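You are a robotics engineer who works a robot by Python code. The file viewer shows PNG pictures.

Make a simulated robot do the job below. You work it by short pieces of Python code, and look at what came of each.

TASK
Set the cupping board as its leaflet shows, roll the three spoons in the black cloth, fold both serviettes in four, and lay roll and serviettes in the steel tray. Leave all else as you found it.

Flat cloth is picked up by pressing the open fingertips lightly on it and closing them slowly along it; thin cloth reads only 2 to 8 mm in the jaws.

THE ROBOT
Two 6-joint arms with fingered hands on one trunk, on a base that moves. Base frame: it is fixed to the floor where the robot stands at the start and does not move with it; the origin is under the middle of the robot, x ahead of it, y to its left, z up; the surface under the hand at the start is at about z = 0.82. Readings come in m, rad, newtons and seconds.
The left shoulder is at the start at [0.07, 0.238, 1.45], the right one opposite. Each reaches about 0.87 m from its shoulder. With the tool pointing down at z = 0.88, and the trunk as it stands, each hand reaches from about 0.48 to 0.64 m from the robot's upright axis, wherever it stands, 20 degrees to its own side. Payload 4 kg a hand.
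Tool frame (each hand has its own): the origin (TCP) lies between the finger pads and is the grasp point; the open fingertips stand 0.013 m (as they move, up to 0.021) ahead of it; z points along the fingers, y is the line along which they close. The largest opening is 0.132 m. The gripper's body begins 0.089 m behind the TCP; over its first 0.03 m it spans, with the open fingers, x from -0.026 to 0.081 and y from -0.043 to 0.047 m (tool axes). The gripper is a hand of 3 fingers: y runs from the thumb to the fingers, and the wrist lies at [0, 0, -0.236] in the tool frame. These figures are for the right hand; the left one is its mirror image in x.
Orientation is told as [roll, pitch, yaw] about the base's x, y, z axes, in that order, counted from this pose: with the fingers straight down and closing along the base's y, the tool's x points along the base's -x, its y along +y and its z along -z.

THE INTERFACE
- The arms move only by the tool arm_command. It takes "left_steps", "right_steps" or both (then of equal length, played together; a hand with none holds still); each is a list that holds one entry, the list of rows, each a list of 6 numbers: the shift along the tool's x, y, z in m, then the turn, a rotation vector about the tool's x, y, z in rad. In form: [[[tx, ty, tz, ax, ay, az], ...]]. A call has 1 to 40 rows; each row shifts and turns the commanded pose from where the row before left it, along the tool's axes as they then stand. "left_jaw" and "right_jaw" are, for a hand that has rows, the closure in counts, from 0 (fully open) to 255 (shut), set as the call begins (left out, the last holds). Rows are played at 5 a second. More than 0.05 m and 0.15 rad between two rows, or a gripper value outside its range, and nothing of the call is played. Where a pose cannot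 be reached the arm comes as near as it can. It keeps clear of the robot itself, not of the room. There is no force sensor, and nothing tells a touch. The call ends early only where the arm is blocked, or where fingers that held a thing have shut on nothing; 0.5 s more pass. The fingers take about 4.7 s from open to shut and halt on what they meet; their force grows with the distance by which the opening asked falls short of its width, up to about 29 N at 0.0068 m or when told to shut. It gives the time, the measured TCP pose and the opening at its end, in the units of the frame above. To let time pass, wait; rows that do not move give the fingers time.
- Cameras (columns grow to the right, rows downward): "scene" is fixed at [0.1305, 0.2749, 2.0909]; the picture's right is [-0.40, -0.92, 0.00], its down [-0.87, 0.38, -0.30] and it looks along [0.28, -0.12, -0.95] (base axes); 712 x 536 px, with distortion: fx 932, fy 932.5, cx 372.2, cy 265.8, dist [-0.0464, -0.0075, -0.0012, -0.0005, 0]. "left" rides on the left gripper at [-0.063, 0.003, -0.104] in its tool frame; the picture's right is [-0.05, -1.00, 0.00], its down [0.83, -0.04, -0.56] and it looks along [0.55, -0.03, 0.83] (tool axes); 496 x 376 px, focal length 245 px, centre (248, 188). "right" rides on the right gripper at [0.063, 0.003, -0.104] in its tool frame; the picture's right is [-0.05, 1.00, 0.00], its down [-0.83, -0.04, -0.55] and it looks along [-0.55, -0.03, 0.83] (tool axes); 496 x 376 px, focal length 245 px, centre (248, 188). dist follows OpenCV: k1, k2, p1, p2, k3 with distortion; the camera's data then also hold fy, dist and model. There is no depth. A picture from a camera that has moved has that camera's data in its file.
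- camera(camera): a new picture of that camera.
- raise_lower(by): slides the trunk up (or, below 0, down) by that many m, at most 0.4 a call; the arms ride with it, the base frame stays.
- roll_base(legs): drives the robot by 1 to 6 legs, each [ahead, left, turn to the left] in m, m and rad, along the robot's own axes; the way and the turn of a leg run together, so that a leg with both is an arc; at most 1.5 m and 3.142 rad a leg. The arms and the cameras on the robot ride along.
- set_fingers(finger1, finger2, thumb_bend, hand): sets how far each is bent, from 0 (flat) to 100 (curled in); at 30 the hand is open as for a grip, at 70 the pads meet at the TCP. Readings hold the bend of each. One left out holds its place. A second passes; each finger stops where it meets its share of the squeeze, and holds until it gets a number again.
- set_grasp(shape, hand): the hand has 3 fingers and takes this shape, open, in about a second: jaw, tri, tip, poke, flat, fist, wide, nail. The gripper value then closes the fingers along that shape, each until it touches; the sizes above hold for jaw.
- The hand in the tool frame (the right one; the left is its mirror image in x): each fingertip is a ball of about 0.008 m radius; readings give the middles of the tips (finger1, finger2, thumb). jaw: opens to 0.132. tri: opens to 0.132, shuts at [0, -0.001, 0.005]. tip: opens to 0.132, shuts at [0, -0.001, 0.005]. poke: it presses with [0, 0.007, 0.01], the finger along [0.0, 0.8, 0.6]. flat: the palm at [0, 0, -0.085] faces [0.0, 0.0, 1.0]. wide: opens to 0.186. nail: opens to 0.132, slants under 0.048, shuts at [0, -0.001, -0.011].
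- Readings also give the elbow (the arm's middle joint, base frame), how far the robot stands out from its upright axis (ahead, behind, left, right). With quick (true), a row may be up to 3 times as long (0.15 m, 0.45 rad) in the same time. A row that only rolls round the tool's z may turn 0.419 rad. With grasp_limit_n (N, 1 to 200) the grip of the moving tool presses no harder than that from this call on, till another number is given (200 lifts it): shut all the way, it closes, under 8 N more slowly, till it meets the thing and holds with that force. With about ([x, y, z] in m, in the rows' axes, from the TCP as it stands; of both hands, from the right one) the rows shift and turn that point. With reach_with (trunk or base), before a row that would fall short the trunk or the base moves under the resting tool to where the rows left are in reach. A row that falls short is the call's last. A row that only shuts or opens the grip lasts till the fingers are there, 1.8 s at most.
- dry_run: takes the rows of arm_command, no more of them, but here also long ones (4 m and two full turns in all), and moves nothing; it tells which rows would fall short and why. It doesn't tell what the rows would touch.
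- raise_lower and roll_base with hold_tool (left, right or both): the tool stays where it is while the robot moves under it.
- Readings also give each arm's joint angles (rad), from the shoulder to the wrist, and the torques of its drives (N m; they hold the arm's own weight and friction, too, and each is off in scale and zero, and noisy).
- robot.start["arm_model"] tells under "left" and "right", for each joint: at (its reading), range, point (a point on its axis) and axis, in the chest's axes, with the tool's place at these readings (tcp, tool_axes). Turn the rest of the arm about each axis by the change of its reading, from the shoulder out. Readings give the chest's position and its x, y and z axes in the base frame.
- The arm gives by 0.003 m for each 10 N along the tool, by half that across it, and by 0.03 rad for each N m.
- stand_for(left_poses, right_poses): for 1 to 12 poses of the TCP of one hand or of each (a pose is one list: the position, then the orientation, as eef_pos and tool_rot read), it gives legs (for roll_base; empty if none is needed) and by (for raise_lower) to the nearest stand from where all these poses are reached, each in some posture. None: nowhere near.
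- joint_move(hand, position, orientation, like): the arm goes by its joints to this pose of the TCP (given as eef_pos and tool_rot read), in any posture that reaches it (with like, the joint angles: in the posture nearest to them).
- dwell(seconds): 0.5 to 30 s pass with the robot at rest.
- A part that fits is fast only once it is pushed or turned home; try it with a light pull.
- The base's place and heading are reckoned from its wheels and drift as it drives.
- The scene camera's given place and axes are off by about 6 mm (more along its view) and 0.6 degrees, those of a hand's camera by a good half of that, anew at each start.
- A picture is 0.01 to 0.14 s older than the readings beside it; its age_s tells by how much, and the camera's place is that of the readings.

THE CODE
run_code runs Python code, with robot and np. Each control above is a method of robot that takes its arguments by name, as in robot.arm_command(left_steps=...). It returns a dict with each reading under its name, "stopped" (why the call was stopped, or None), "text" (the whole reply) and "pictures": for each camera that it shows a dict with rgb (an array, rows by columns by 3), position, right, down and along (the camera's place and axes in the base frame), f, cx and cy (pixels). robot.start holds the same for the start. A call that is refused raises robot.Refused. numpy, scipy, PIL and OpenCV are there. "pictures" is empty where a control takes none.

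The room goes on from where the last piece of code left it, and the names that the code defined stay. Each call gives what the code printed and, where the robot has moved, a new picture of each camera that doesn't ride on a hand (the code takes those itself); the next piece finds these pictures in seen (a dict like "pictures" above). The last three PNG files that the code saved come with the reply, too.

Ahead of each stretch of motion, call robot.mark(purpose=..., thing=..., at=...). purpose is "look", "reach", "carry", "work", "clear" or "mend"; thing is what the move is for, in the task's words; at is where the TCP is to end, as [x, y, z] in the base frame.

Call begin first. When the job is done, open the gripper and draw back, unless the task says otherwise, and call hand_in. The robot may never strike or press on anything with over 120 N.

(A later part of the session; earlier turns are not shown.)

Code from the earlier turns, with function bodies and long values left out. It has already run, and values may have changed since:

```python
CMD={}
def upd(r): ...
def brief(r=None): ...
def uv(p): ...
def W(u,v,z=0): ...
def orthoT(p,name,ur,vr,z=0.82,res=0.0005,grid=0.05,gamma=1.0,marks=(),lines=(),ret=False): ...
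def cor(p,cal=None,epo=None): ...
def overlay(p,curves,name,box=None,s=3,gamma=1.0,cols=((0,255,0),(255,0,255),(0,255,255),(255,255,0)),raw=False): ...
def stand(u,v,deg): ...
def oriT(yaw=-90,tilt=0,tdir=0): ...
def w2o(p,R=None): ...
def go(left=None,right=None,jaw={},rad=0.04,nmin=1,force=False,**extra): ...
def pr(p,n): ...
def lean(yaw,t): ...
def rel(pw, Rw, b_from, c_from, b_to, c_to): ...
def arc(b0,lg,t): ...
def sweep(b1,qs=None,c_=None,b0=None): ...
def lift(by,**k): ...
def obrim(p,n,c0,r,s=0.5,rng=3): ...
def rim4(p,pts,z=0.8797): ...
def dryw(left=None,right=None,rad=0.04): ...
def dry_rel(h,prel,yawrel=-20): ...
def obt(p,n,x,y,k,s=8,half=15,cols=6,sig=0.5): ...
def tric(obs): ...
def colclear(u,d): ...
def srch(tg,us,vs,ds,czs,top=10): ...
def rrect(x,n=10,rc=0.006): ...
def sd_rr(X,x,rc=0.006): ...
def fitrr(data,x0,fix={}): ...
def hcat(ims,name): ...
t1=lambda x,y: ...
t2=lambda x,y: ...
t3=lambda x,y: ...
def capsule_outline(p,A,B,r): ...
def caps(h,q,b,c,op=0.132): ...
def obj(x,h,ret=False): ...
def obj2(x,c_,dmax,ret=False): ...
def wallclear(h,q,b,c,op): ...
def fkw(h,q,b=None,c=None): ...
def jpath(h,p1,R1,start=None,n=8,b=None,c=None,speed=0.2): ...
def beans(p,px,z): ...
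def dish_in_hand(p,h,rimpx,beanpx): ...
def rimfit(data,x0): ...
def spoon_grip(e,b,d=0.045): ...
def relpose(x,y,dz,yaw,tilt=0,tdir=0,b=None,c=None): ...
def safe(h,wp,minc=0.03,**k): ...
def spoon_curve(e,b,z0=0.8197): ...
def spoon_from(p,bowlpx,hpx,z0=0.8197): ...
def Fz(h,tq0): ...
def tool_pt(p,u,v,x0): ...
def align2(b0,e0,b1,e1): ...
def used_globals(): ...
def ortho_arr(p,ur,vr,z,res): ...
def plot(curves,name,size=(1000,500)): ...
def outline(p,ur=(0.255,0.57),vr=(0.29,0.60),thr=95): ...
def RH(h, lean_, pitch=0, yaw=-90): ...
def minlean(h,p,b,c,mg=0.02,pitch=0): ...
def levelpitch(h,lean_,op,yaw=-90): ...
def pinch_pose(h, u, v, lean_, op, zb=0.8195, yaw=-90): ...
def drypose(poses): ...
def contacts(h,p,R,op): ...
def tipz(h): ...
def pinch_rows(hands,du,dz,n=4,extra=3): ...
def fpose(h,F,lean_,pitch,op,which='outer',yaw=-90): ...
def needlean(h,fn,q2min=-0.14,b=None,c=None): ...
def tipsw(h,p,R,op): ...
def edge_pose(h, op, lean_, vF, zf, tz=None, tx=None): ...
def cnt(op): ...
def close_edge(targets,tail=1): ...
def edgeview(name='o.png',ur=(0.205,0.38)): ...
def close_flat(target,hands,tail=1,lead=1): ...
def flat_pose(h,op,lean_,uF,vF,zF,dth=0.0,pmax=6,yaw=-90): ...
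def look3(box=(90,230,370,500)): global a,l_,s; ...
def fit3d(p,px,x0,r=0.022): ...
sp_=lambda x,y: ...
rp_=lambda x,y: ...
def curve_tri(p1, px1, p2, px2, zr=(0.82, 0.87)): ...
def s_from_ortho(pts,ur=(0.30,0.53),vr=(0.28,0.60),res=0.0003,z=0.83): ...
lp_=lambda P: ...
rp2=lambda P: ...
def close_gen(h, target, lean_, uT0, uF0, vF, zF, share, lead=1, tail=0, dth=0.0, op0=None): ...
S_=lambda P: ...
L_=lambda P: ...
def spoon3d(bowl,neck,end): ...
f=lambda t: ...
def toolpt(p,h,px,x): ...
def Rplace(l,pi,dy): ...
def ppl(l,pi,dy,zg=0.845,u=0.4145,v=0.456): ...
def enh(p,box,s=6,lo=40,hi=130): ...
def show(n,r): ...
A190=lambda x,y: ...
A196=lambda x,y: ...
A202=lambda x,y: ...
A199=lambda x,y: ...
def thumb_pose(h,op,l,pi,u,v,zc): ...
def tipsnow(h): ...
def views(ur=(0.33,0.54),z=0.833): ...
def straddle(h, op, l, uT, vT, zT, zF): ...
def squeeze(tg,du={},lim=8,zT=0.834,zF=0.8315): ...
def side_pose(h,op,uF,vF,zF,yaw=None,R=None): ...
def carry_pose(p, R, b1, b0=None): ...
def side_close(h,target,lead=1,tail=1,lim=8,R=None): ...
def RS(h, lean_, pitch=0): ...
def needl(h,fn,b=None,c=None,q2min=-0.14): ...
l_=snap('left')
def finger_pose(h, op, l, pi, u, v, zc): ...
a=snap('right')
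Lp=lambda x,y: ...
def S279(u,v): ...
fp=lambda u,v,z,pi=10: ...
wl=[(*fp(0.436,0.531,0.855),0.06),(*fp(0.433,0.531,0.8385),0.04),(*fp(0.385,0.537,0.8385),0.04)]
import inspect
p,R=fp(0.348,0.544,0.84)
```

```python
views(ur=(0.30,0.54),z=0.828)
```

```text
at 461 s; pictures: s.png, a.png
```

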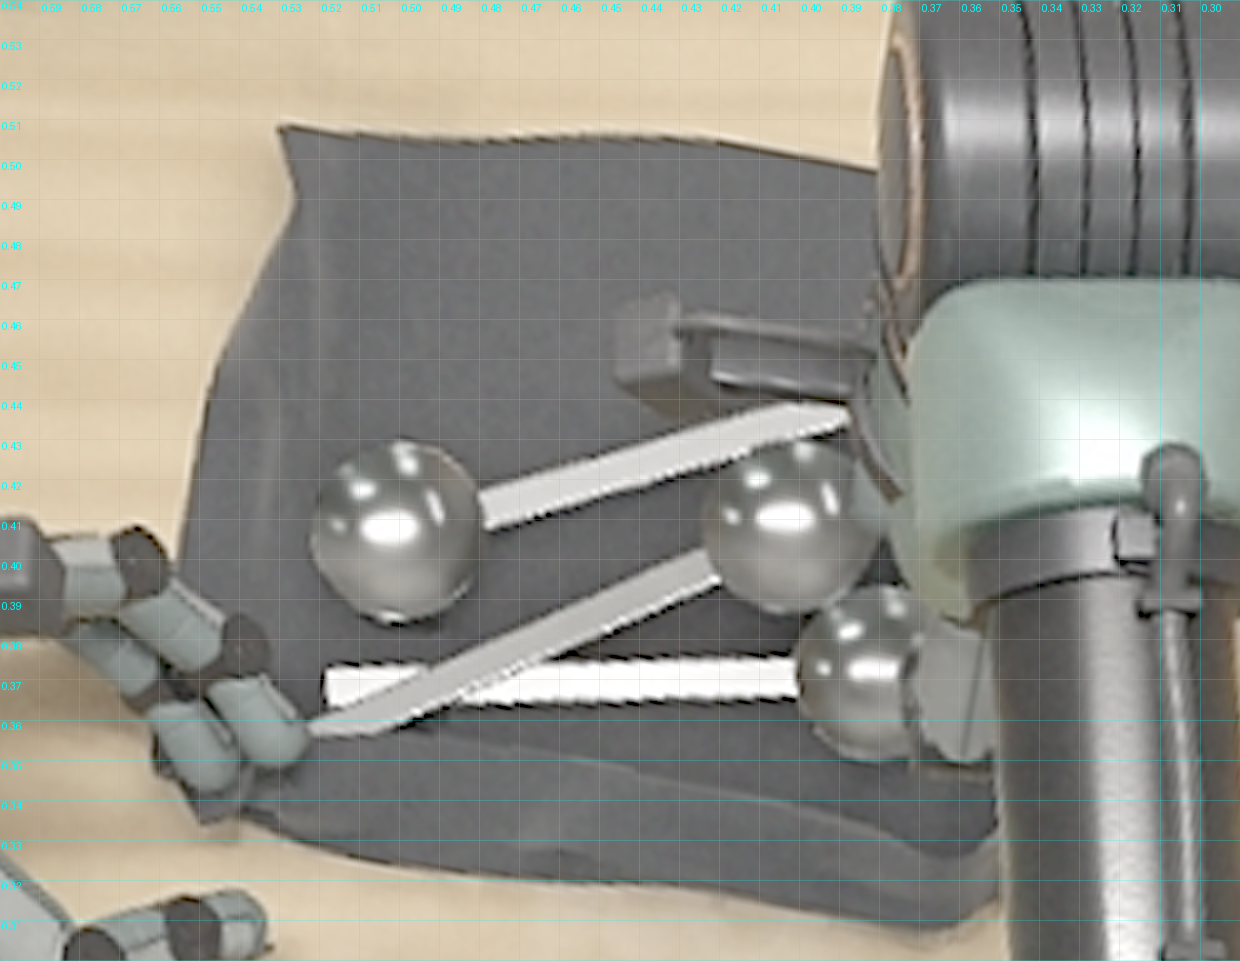

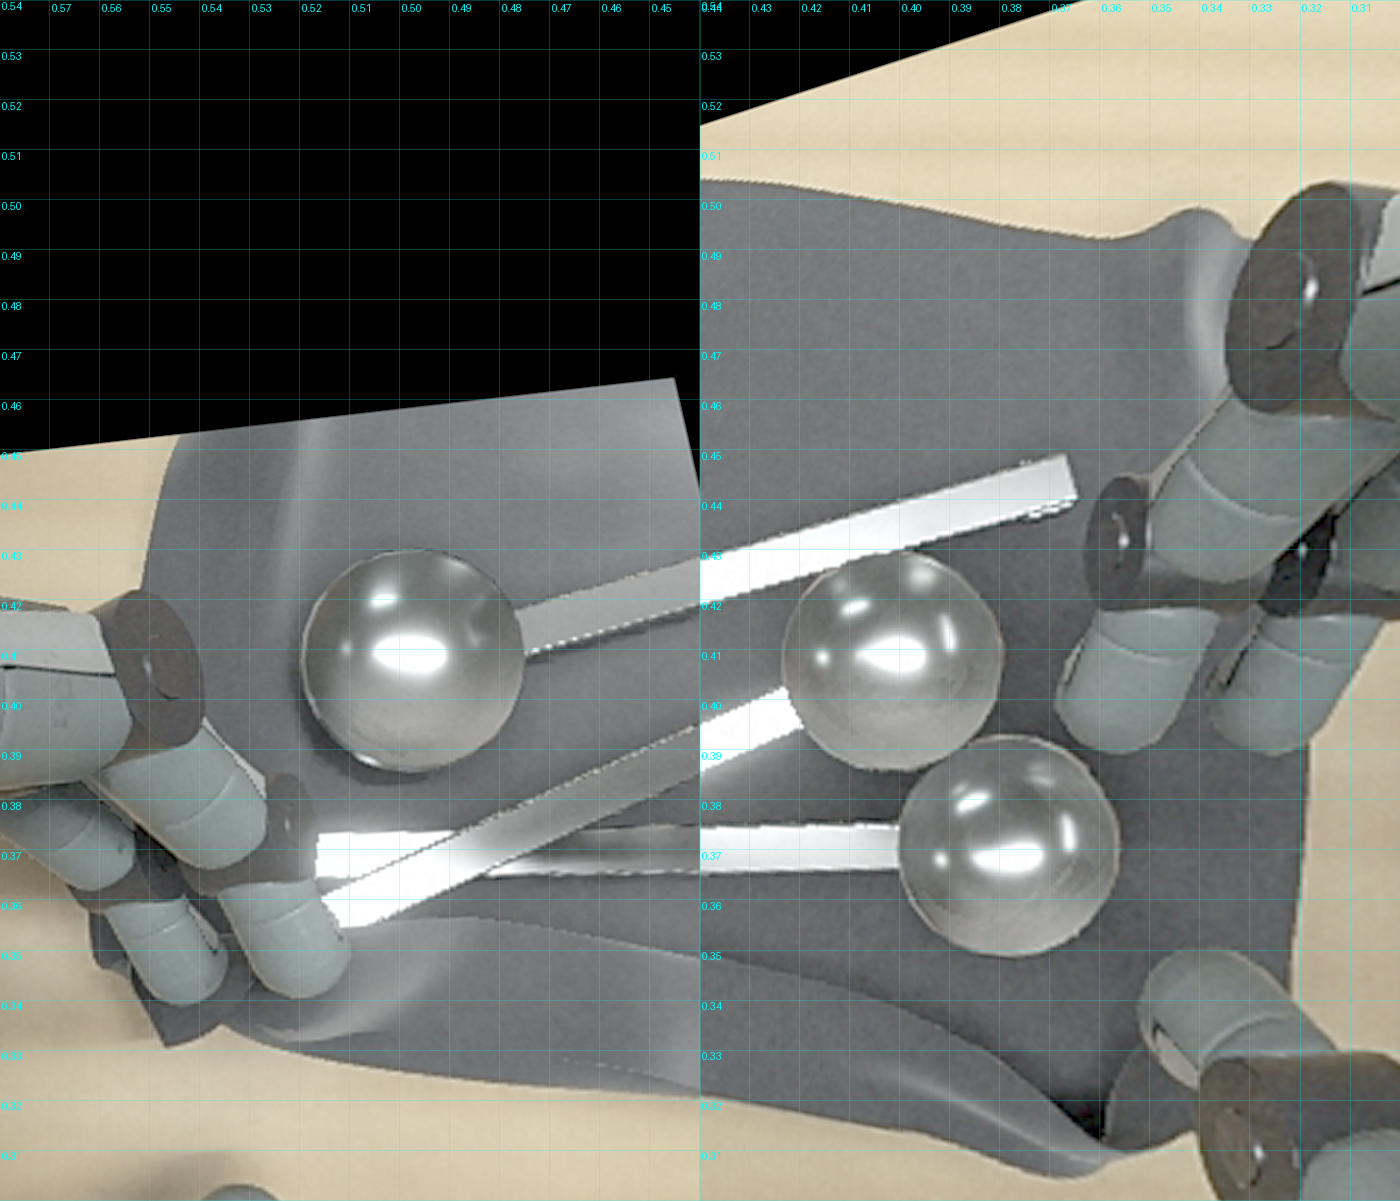

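```python
op=0.07
fr=lambda u,v,z,l=22:finger_pose('right',op,l,8,u,v,z)
print(needl('right',lambda l:fr(0.353,0.407,0.8315,l)))
wp=[(*fr(0.354,0.405,0.866),0.05),(*fr(0.353,0.407,0.8315),0.04)]
print([np.round([*uv(t),t[2]],3) for t in tipsw('right',*wp[-1][:2],op)])
safe('right',wp,op=op)
robot.mark(purpose="mend",thing="spoon 1",at=[float(x) for x in w2o(wp[-1][0])])
r=go(right=wp,jaw={'right':cnt(op)},rad=0.015,nmin=10)
print(tipsnow('right'))
look3((90,230,370,500))
```

```text
22.5
[array([0.354, 0.429, 0.84 ]), array([0.353, 0.407, 0.832]), array([0.268, 0.418, 0.849])]
right rows 13 margin 0.02 leaflet (0.157, 'f1', [0.371, 0.367])
  right at [0.3839 0.3689 0.8467] err mm [ 0.2 -0.   0.2] deg 0.24 open 0.0691 bend [49.0, 49.0, 49.0] cz 1.4795
[(np.float64(0.3538), np.float64(0.429), np.float64(0.8401)), (np.float64(0.3532), np.float64(0.4069), np.float64(0.8313)), (np.float64(0.2672), np.float64(0.4173), np.float64(0.8492))]
pic right 292
pic left 293
pic scene 294
at 464 s; pictures: scene, a.png, s.png
```

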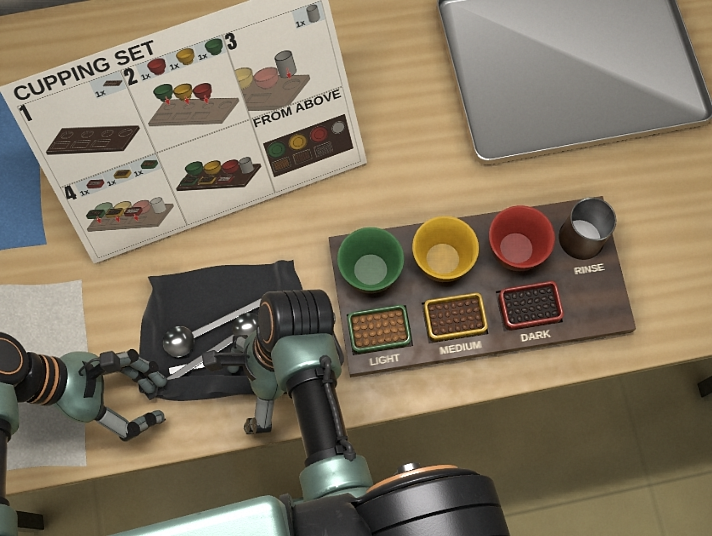

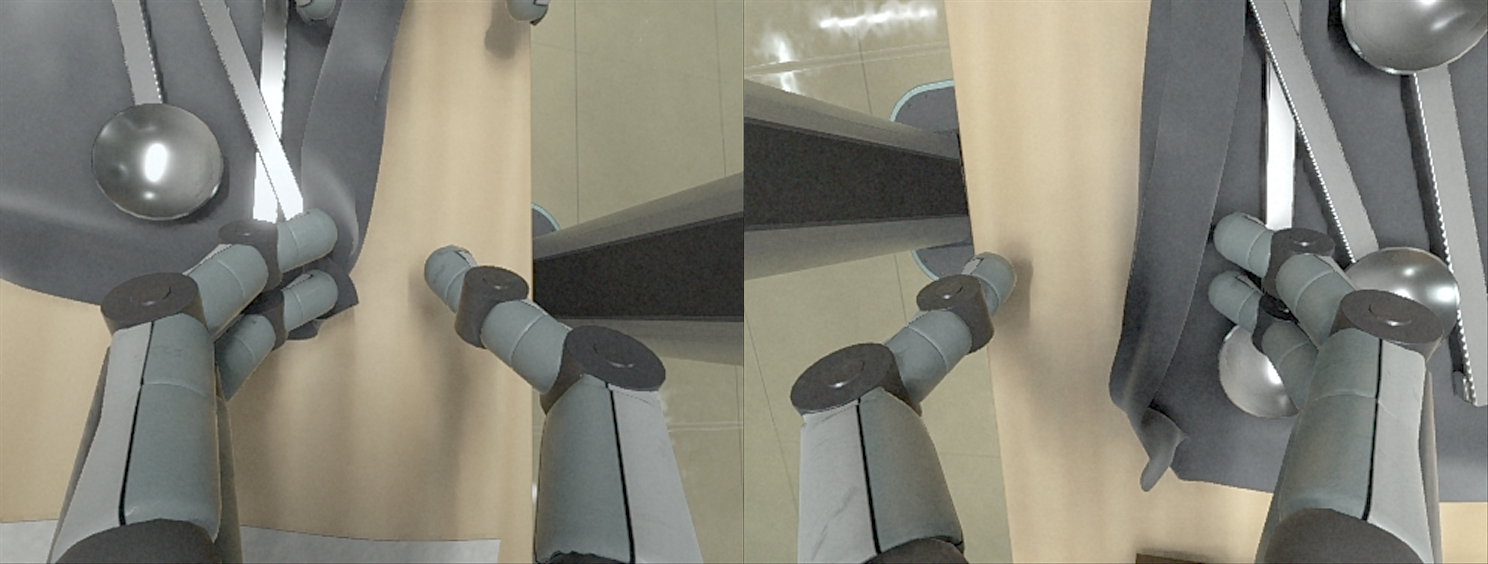

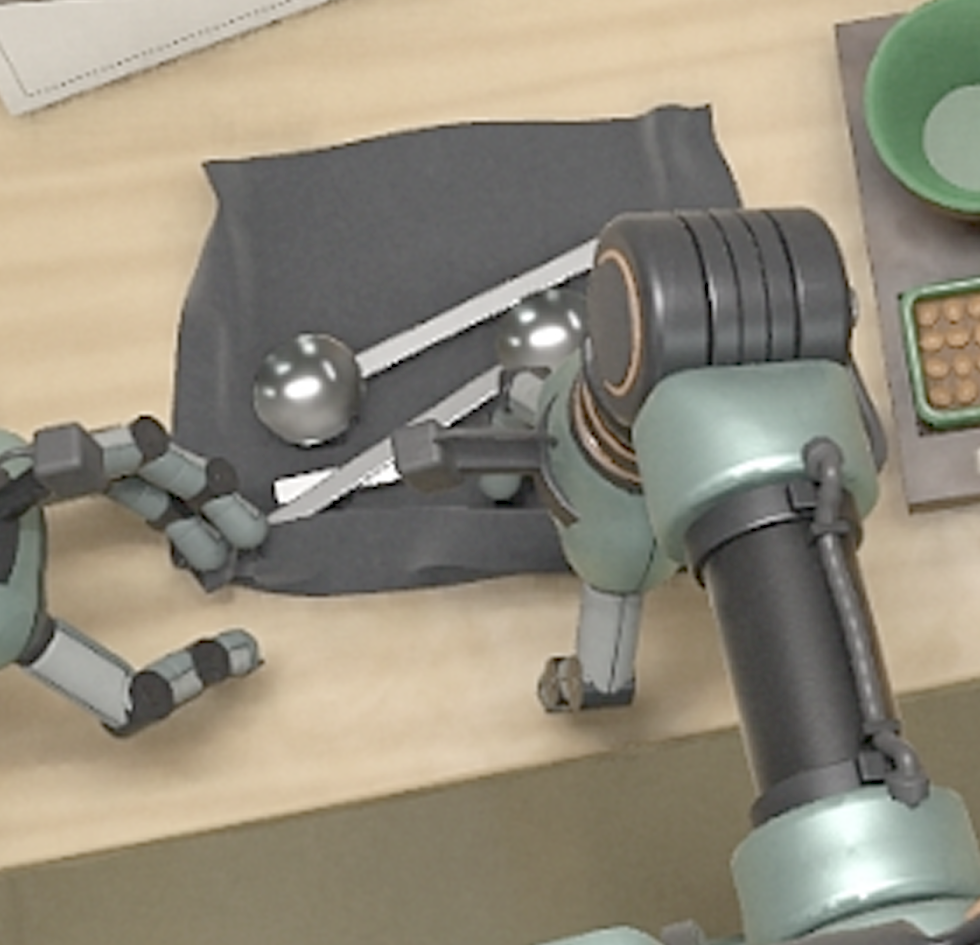

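```python
robot.mark(purpose="mend",thing="spoon 1",at=[float(x) for x in w2o(fr(0.374,0.352,0.8315)[0])])
r=go(right=[(*fr(0.365,0.375,0.8315),0.035)])
print(tipsnow('right'))
look3((90,230,370,500))
```

```text
right at [0.3901 0.3355 0.8469] err mm [-0.2  0.1  0.4] deg 0.24 open 0.0691 bend [49.0, 49.0, 49.0] cz 1.4795
[(np.float64(0.3658), np.float64(0.397), np.float64(0.8401)), (np.float64(0.3652), np.float64(0.3749), np.float64(0.8313)), (np.float64(0.2792), np.float64(0.3853), np.float64(0.8492))]
pic right 295
pic left 296
pic scene 297
at 466 s; pictures: scene, a.png, s.png
```

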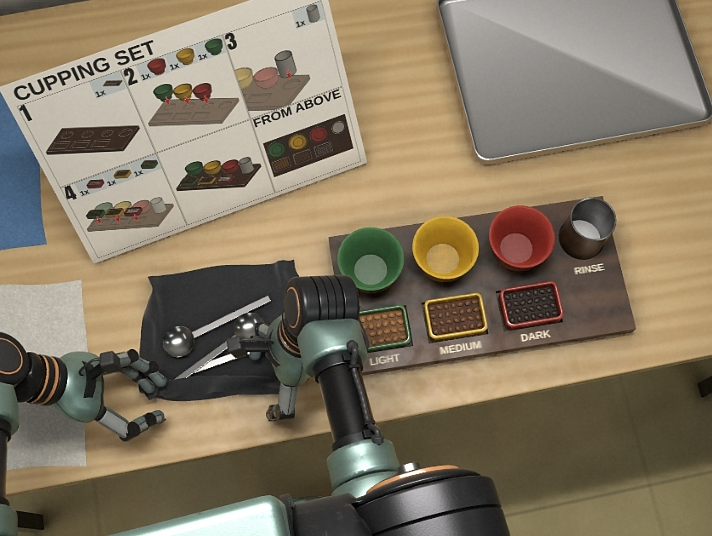

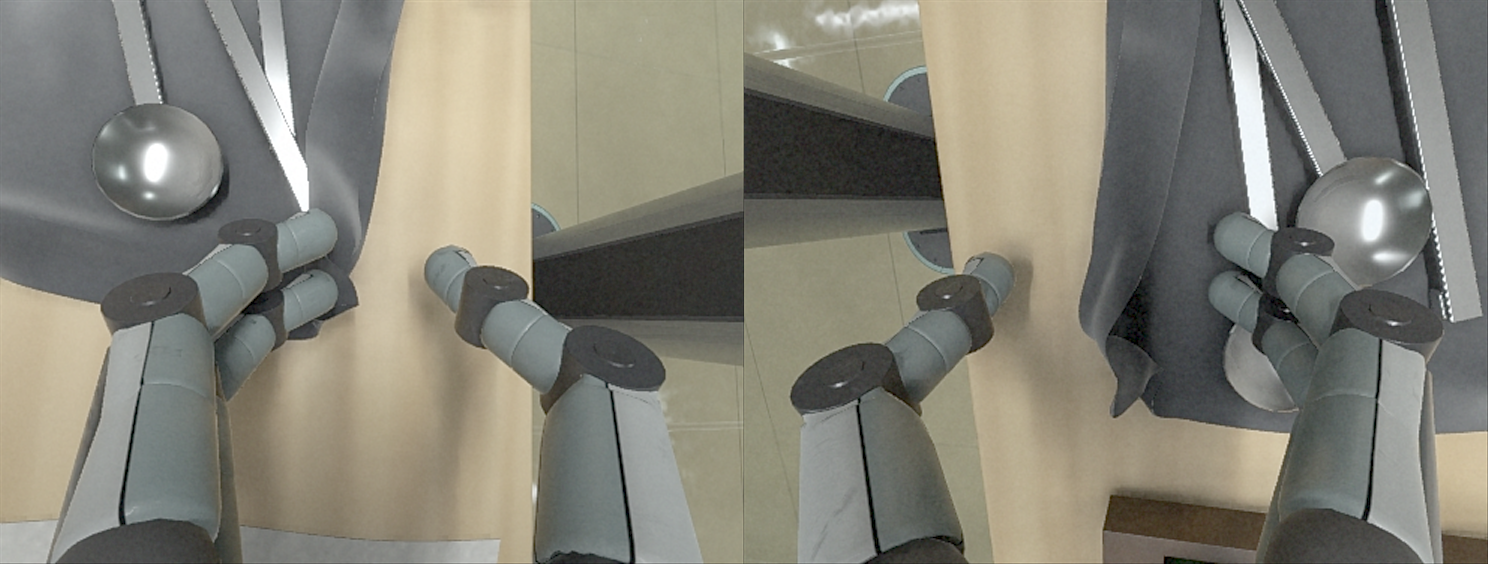

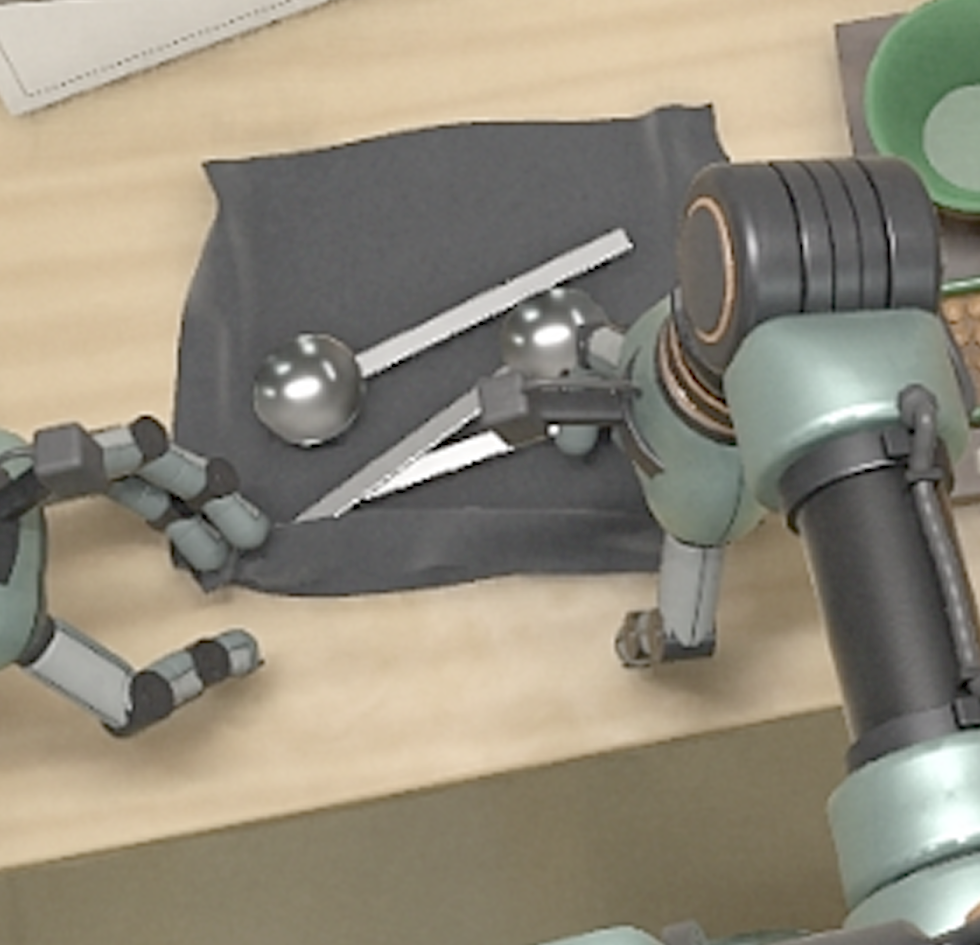

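```python
r=go(right=[(*fr(0.374,0.353,0.8315),0.035)])
print(tipsnow('right'))
look3((90,230,370,500)); views(ur=(0.30,0.54),z=0.828)
```

```text
right at [0.396  0.3126 0.847 ] err mm [0.4 0.4 0.5] deg 0.24 open 0.0691 bend [49.0, 49.0, 49.0] cz 1.4795
[(np.float64(0.3748), np.float64(0.375), np.float64(0.8401)), (np.float64(0.3742), np.float64(0.3529), np.float64(0.8313)), (np.float64(0.2882), np.float64(0.3633), np.float64(0.8492))]
pic right 298
pic left 299
pic scene 300
at 467 s; pictures: scene, s.png, a.png
```

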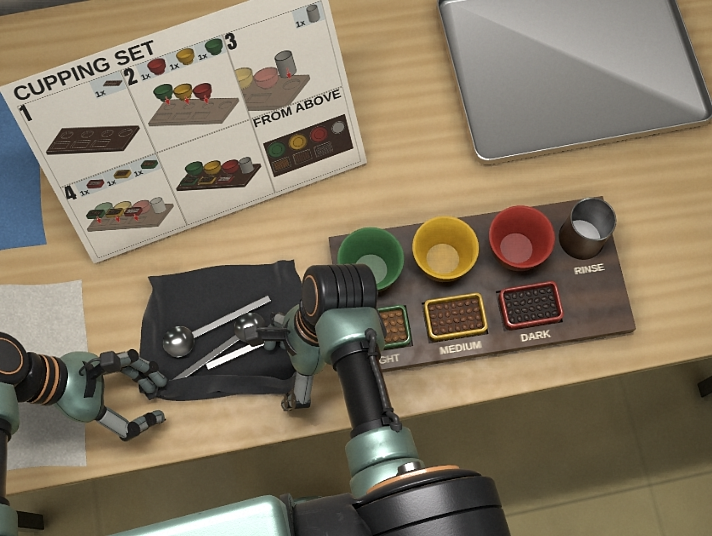

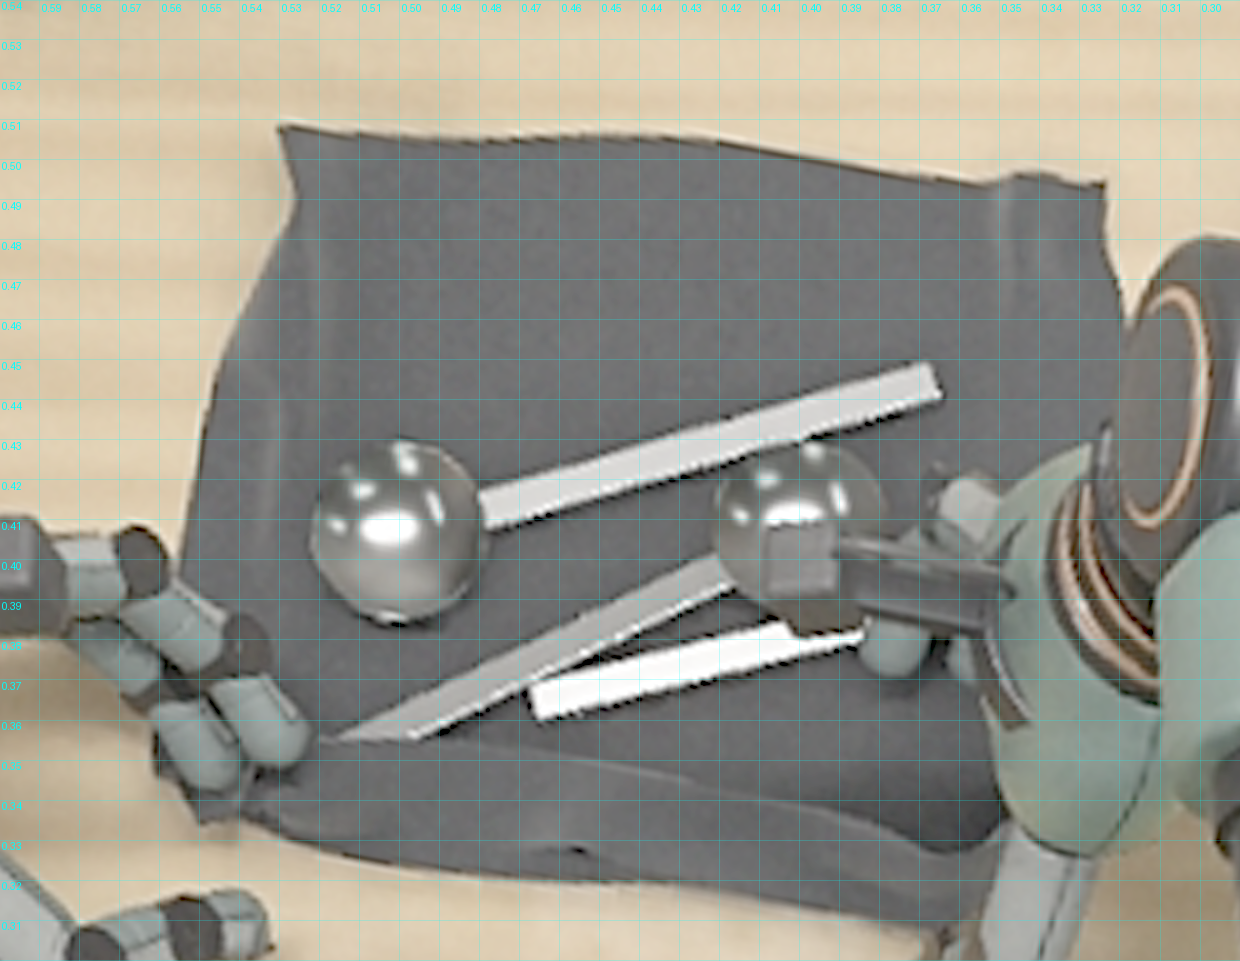

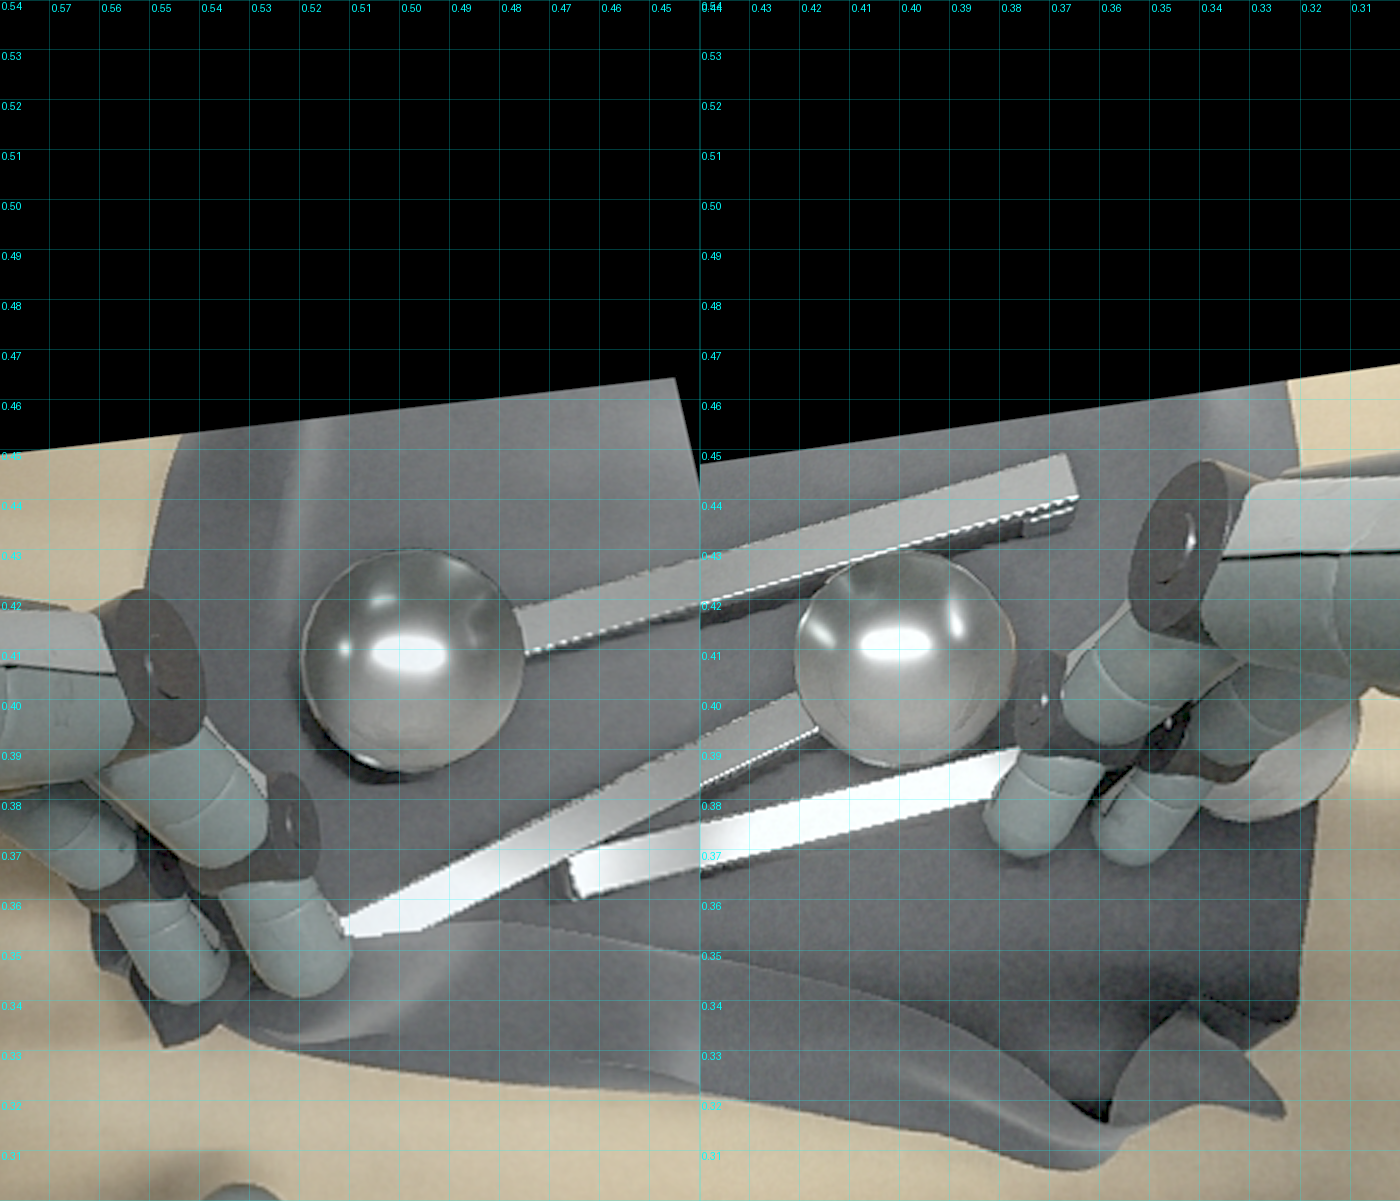

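```python
r=go(right=[(*fr(0.378,0.3355,0.8315),0.035)])
print(tipsnow('right'))
look3((90,230,370,500)); views(ur=(0.30,0.54),z=0.828)
```

```text
right at [0.3967 0.2941 0.8467] err mm [ 0.1 -0.2  0.2] deg 0.24 open 0.0691 bend [49.0, 49.0, 49.0] cz 1.4795
[(np.float64(0.3788), np.float64(0.3575), np.float64(0.8401)), (np.float64(0.3782), np.float64(0.3354), np.float64(0.8313)), (np.float64(0.2922), np.float64(0.3458), np.float64(0.8492))]
pic right 301
pic left 302
pic scene 303
at 468 s; pictures: scene, s.png, a.png
```

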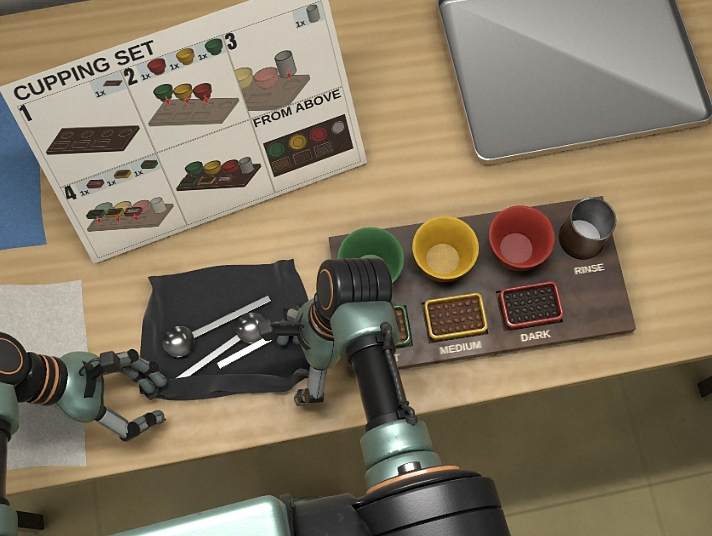

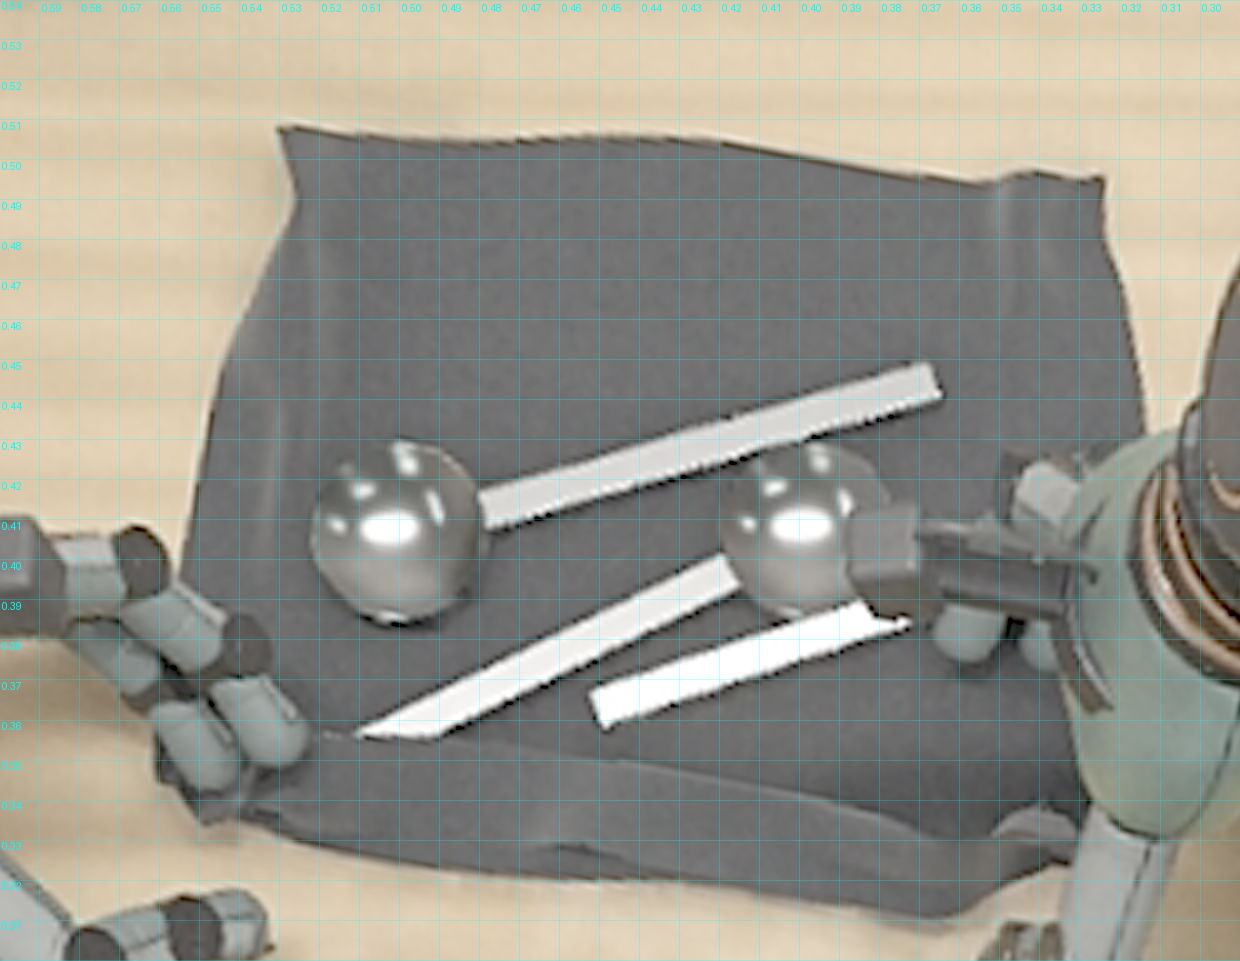

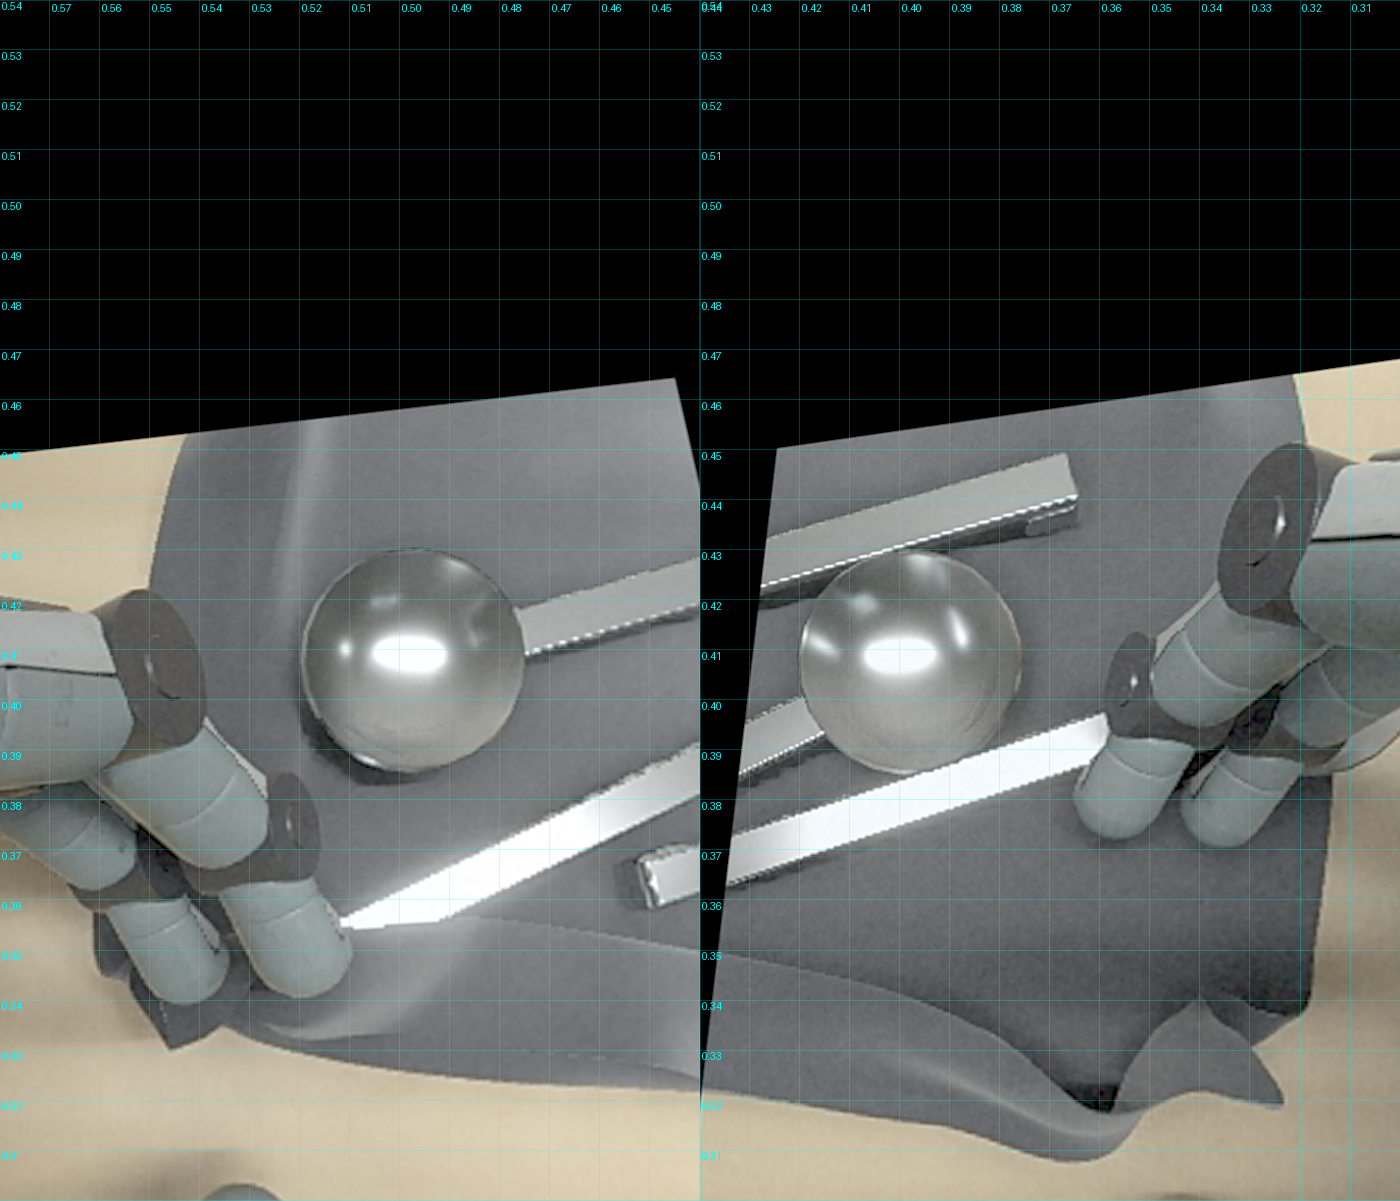

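```python
def npose(u,v,z,ang,l):
    # nail tips' middle at (u,v,z); handle direction ang (deg CCW from +v); wrist leans toward the bowl by l
    R=oriT(-90+ang,l,90+ang); return W(u,v,z)-R@np.array([0,0,-0.011]),R
for nm,args in (('pick',(0.393,0.353,0.830,17.3)),('place',(0.4086,0.390,0.840,11.5))):
    print(nm,needl('right',lambda l:npose(*args,l),q2min=-0.145))
    for dg in (6.4,8.4):
        print('  ',dg,needl('right',lambda l:npose(*args,l),b=stand(-0.025,0.49,dg),q2min=-0.145))
p,R=npose(0.393,0.353,0.83,17.3,5); print(uv(p),p[2],[np.round([*uv(x),x[2]],3) for x in (R[:,0],R[:,1],R[:,2])])
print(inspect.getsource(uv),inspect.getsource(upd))
hcat([overlay(k,[],None,s=1.5,gamma=0.55) for k in (l_,a)],'a.png')
```

```text
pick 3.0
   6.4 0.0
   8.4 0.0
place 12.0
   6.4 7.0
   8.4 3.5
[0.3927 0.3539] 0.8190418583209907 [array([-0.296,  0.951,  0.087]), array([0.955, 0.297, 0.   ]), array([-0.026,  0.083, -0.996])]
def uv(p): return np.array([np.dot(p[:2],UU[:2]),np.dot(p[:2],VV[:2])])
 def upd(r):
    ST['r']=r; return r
at 468 s; pictures: a.png
```

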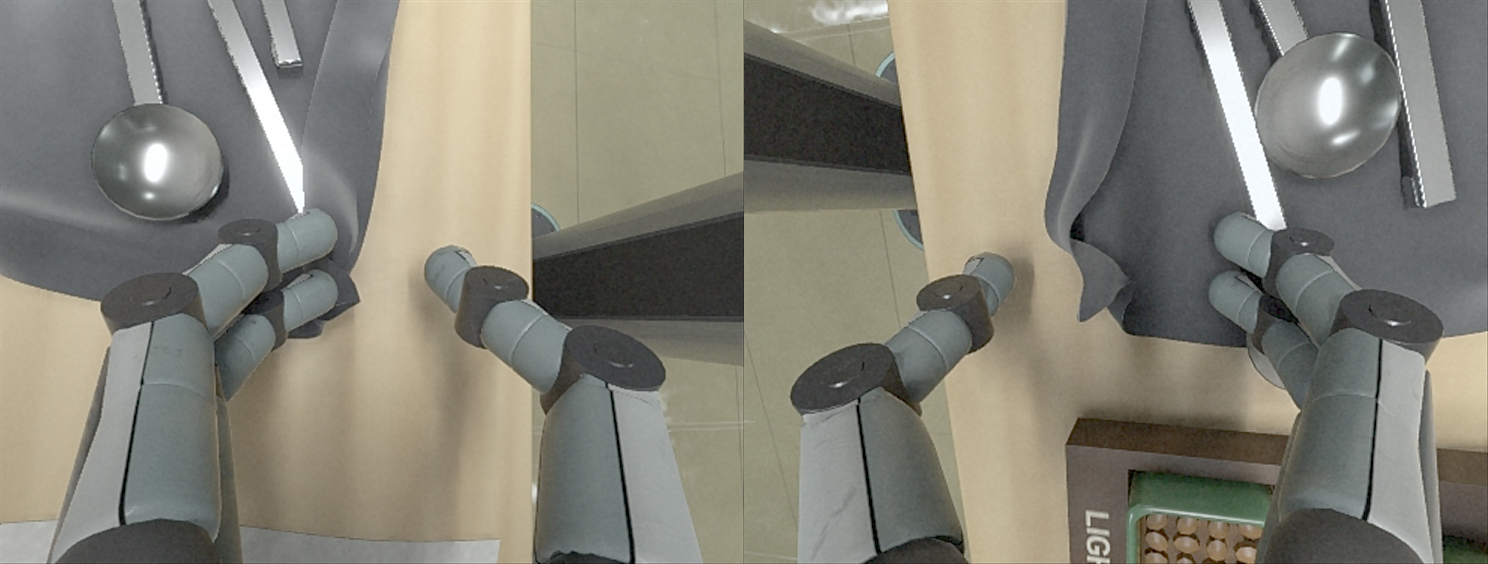

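```python
robot.mark(purpose="reach",thing="spoon 1",at=[float(x) for x in w2o(npose(0.393,0.353,0.830,17.3,3)[0])])
ph,Rh=npose(0.393,0.352,0.885,17.3,4)
wp=[(*fr(0.377,0.337,0.853),0.06),(ph,Rh,0.12)]
safe('right',wp)
r=go(right=wp,rad=0.015)
r=upd(robot.set_grasp(shape='nail',hand='right')); CMD.pop('right',None)
look3((90,230,370,500))
orthoT(cor(a),'s.png',(0.31,0.47),(0.28,0.46),z=0.83,res=0.00016,grid=0.01,gamma=0.5)
```

```text
right rows 7 margin 0.02 leaflet (0.107, 'f1', [0.393, 0.353])
  right at [0.4538 0.2932 0.8744] err mm [0.5 0.2 0.4] deg 0.12 open 0.0691 bend [49.0, 49.0, 49.0] cz 1.4795
pic right 304
pic left 305
pic scene 306
at 471 s; pictures: scene, a.png, s.png
```

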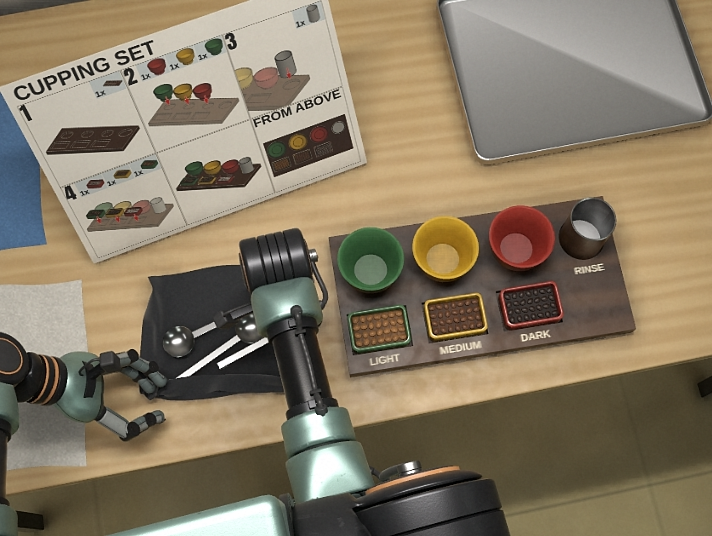

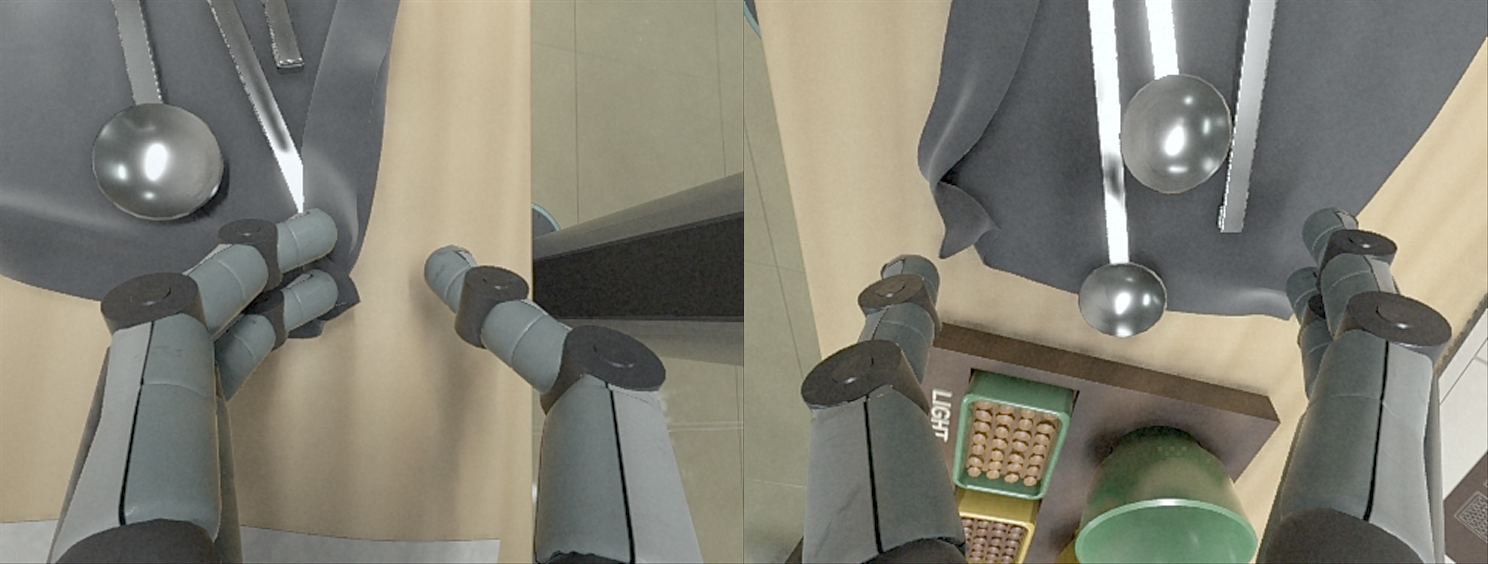

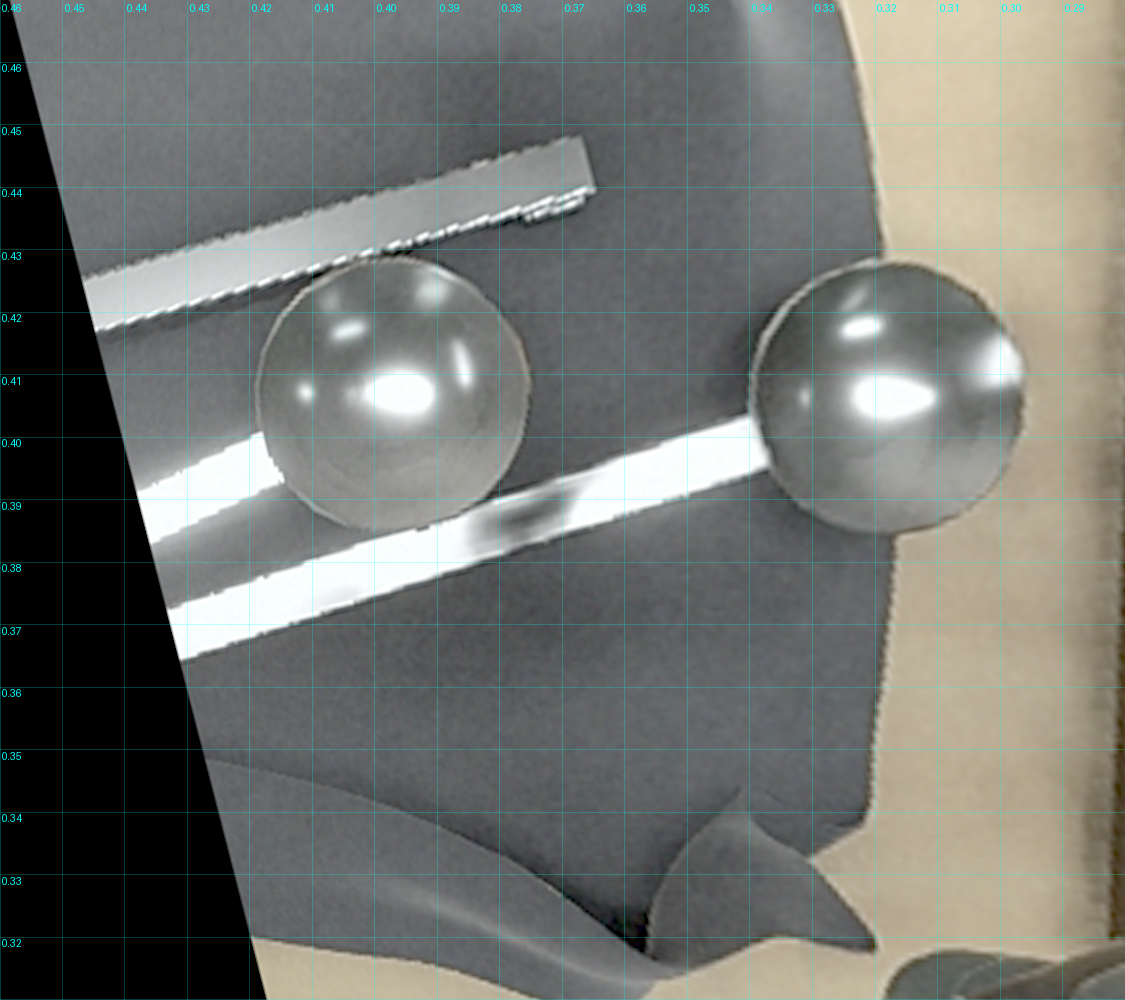

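```python
wp=[(*npose(0.395,0.3532,0.853,10,3.5),0.01)]
safe('right',wp)
r=go(right=wp,jaw={'right':cnt(0.038)},nmin=18)
print(tipsnow('right'))
look3((90,230,370,500))
orthoT(cor(a),'s.png',(0.31,0.47),(0.28,0.46),z=0.83,res=0.00016,grid=0.01,gamma=0.5)
```

```text
right rows 17 margin 0.02 leaflet (0.096, 'f1', [0.395, 0.354])
  right at [0.4557 0.294  0.8416] err mm [ 0.2  0.3 -0.4] deg 0.12 open 0.0383 bend [63.0, 63.0, 45.0] cz 1.4795
[(np.float64(0.4198), np.float64(0.3695), np.float64(0.8539)), (np.float64(0.4238), np.float64(0.3459), np.float64(0.8529)), (np.float64(0.3665), np.float64(0.3484), np.float64(0.8541))]
pic right 307
pic left 308
pic scene 309
at 475 s; pictures: scene, a.png, s.png
```

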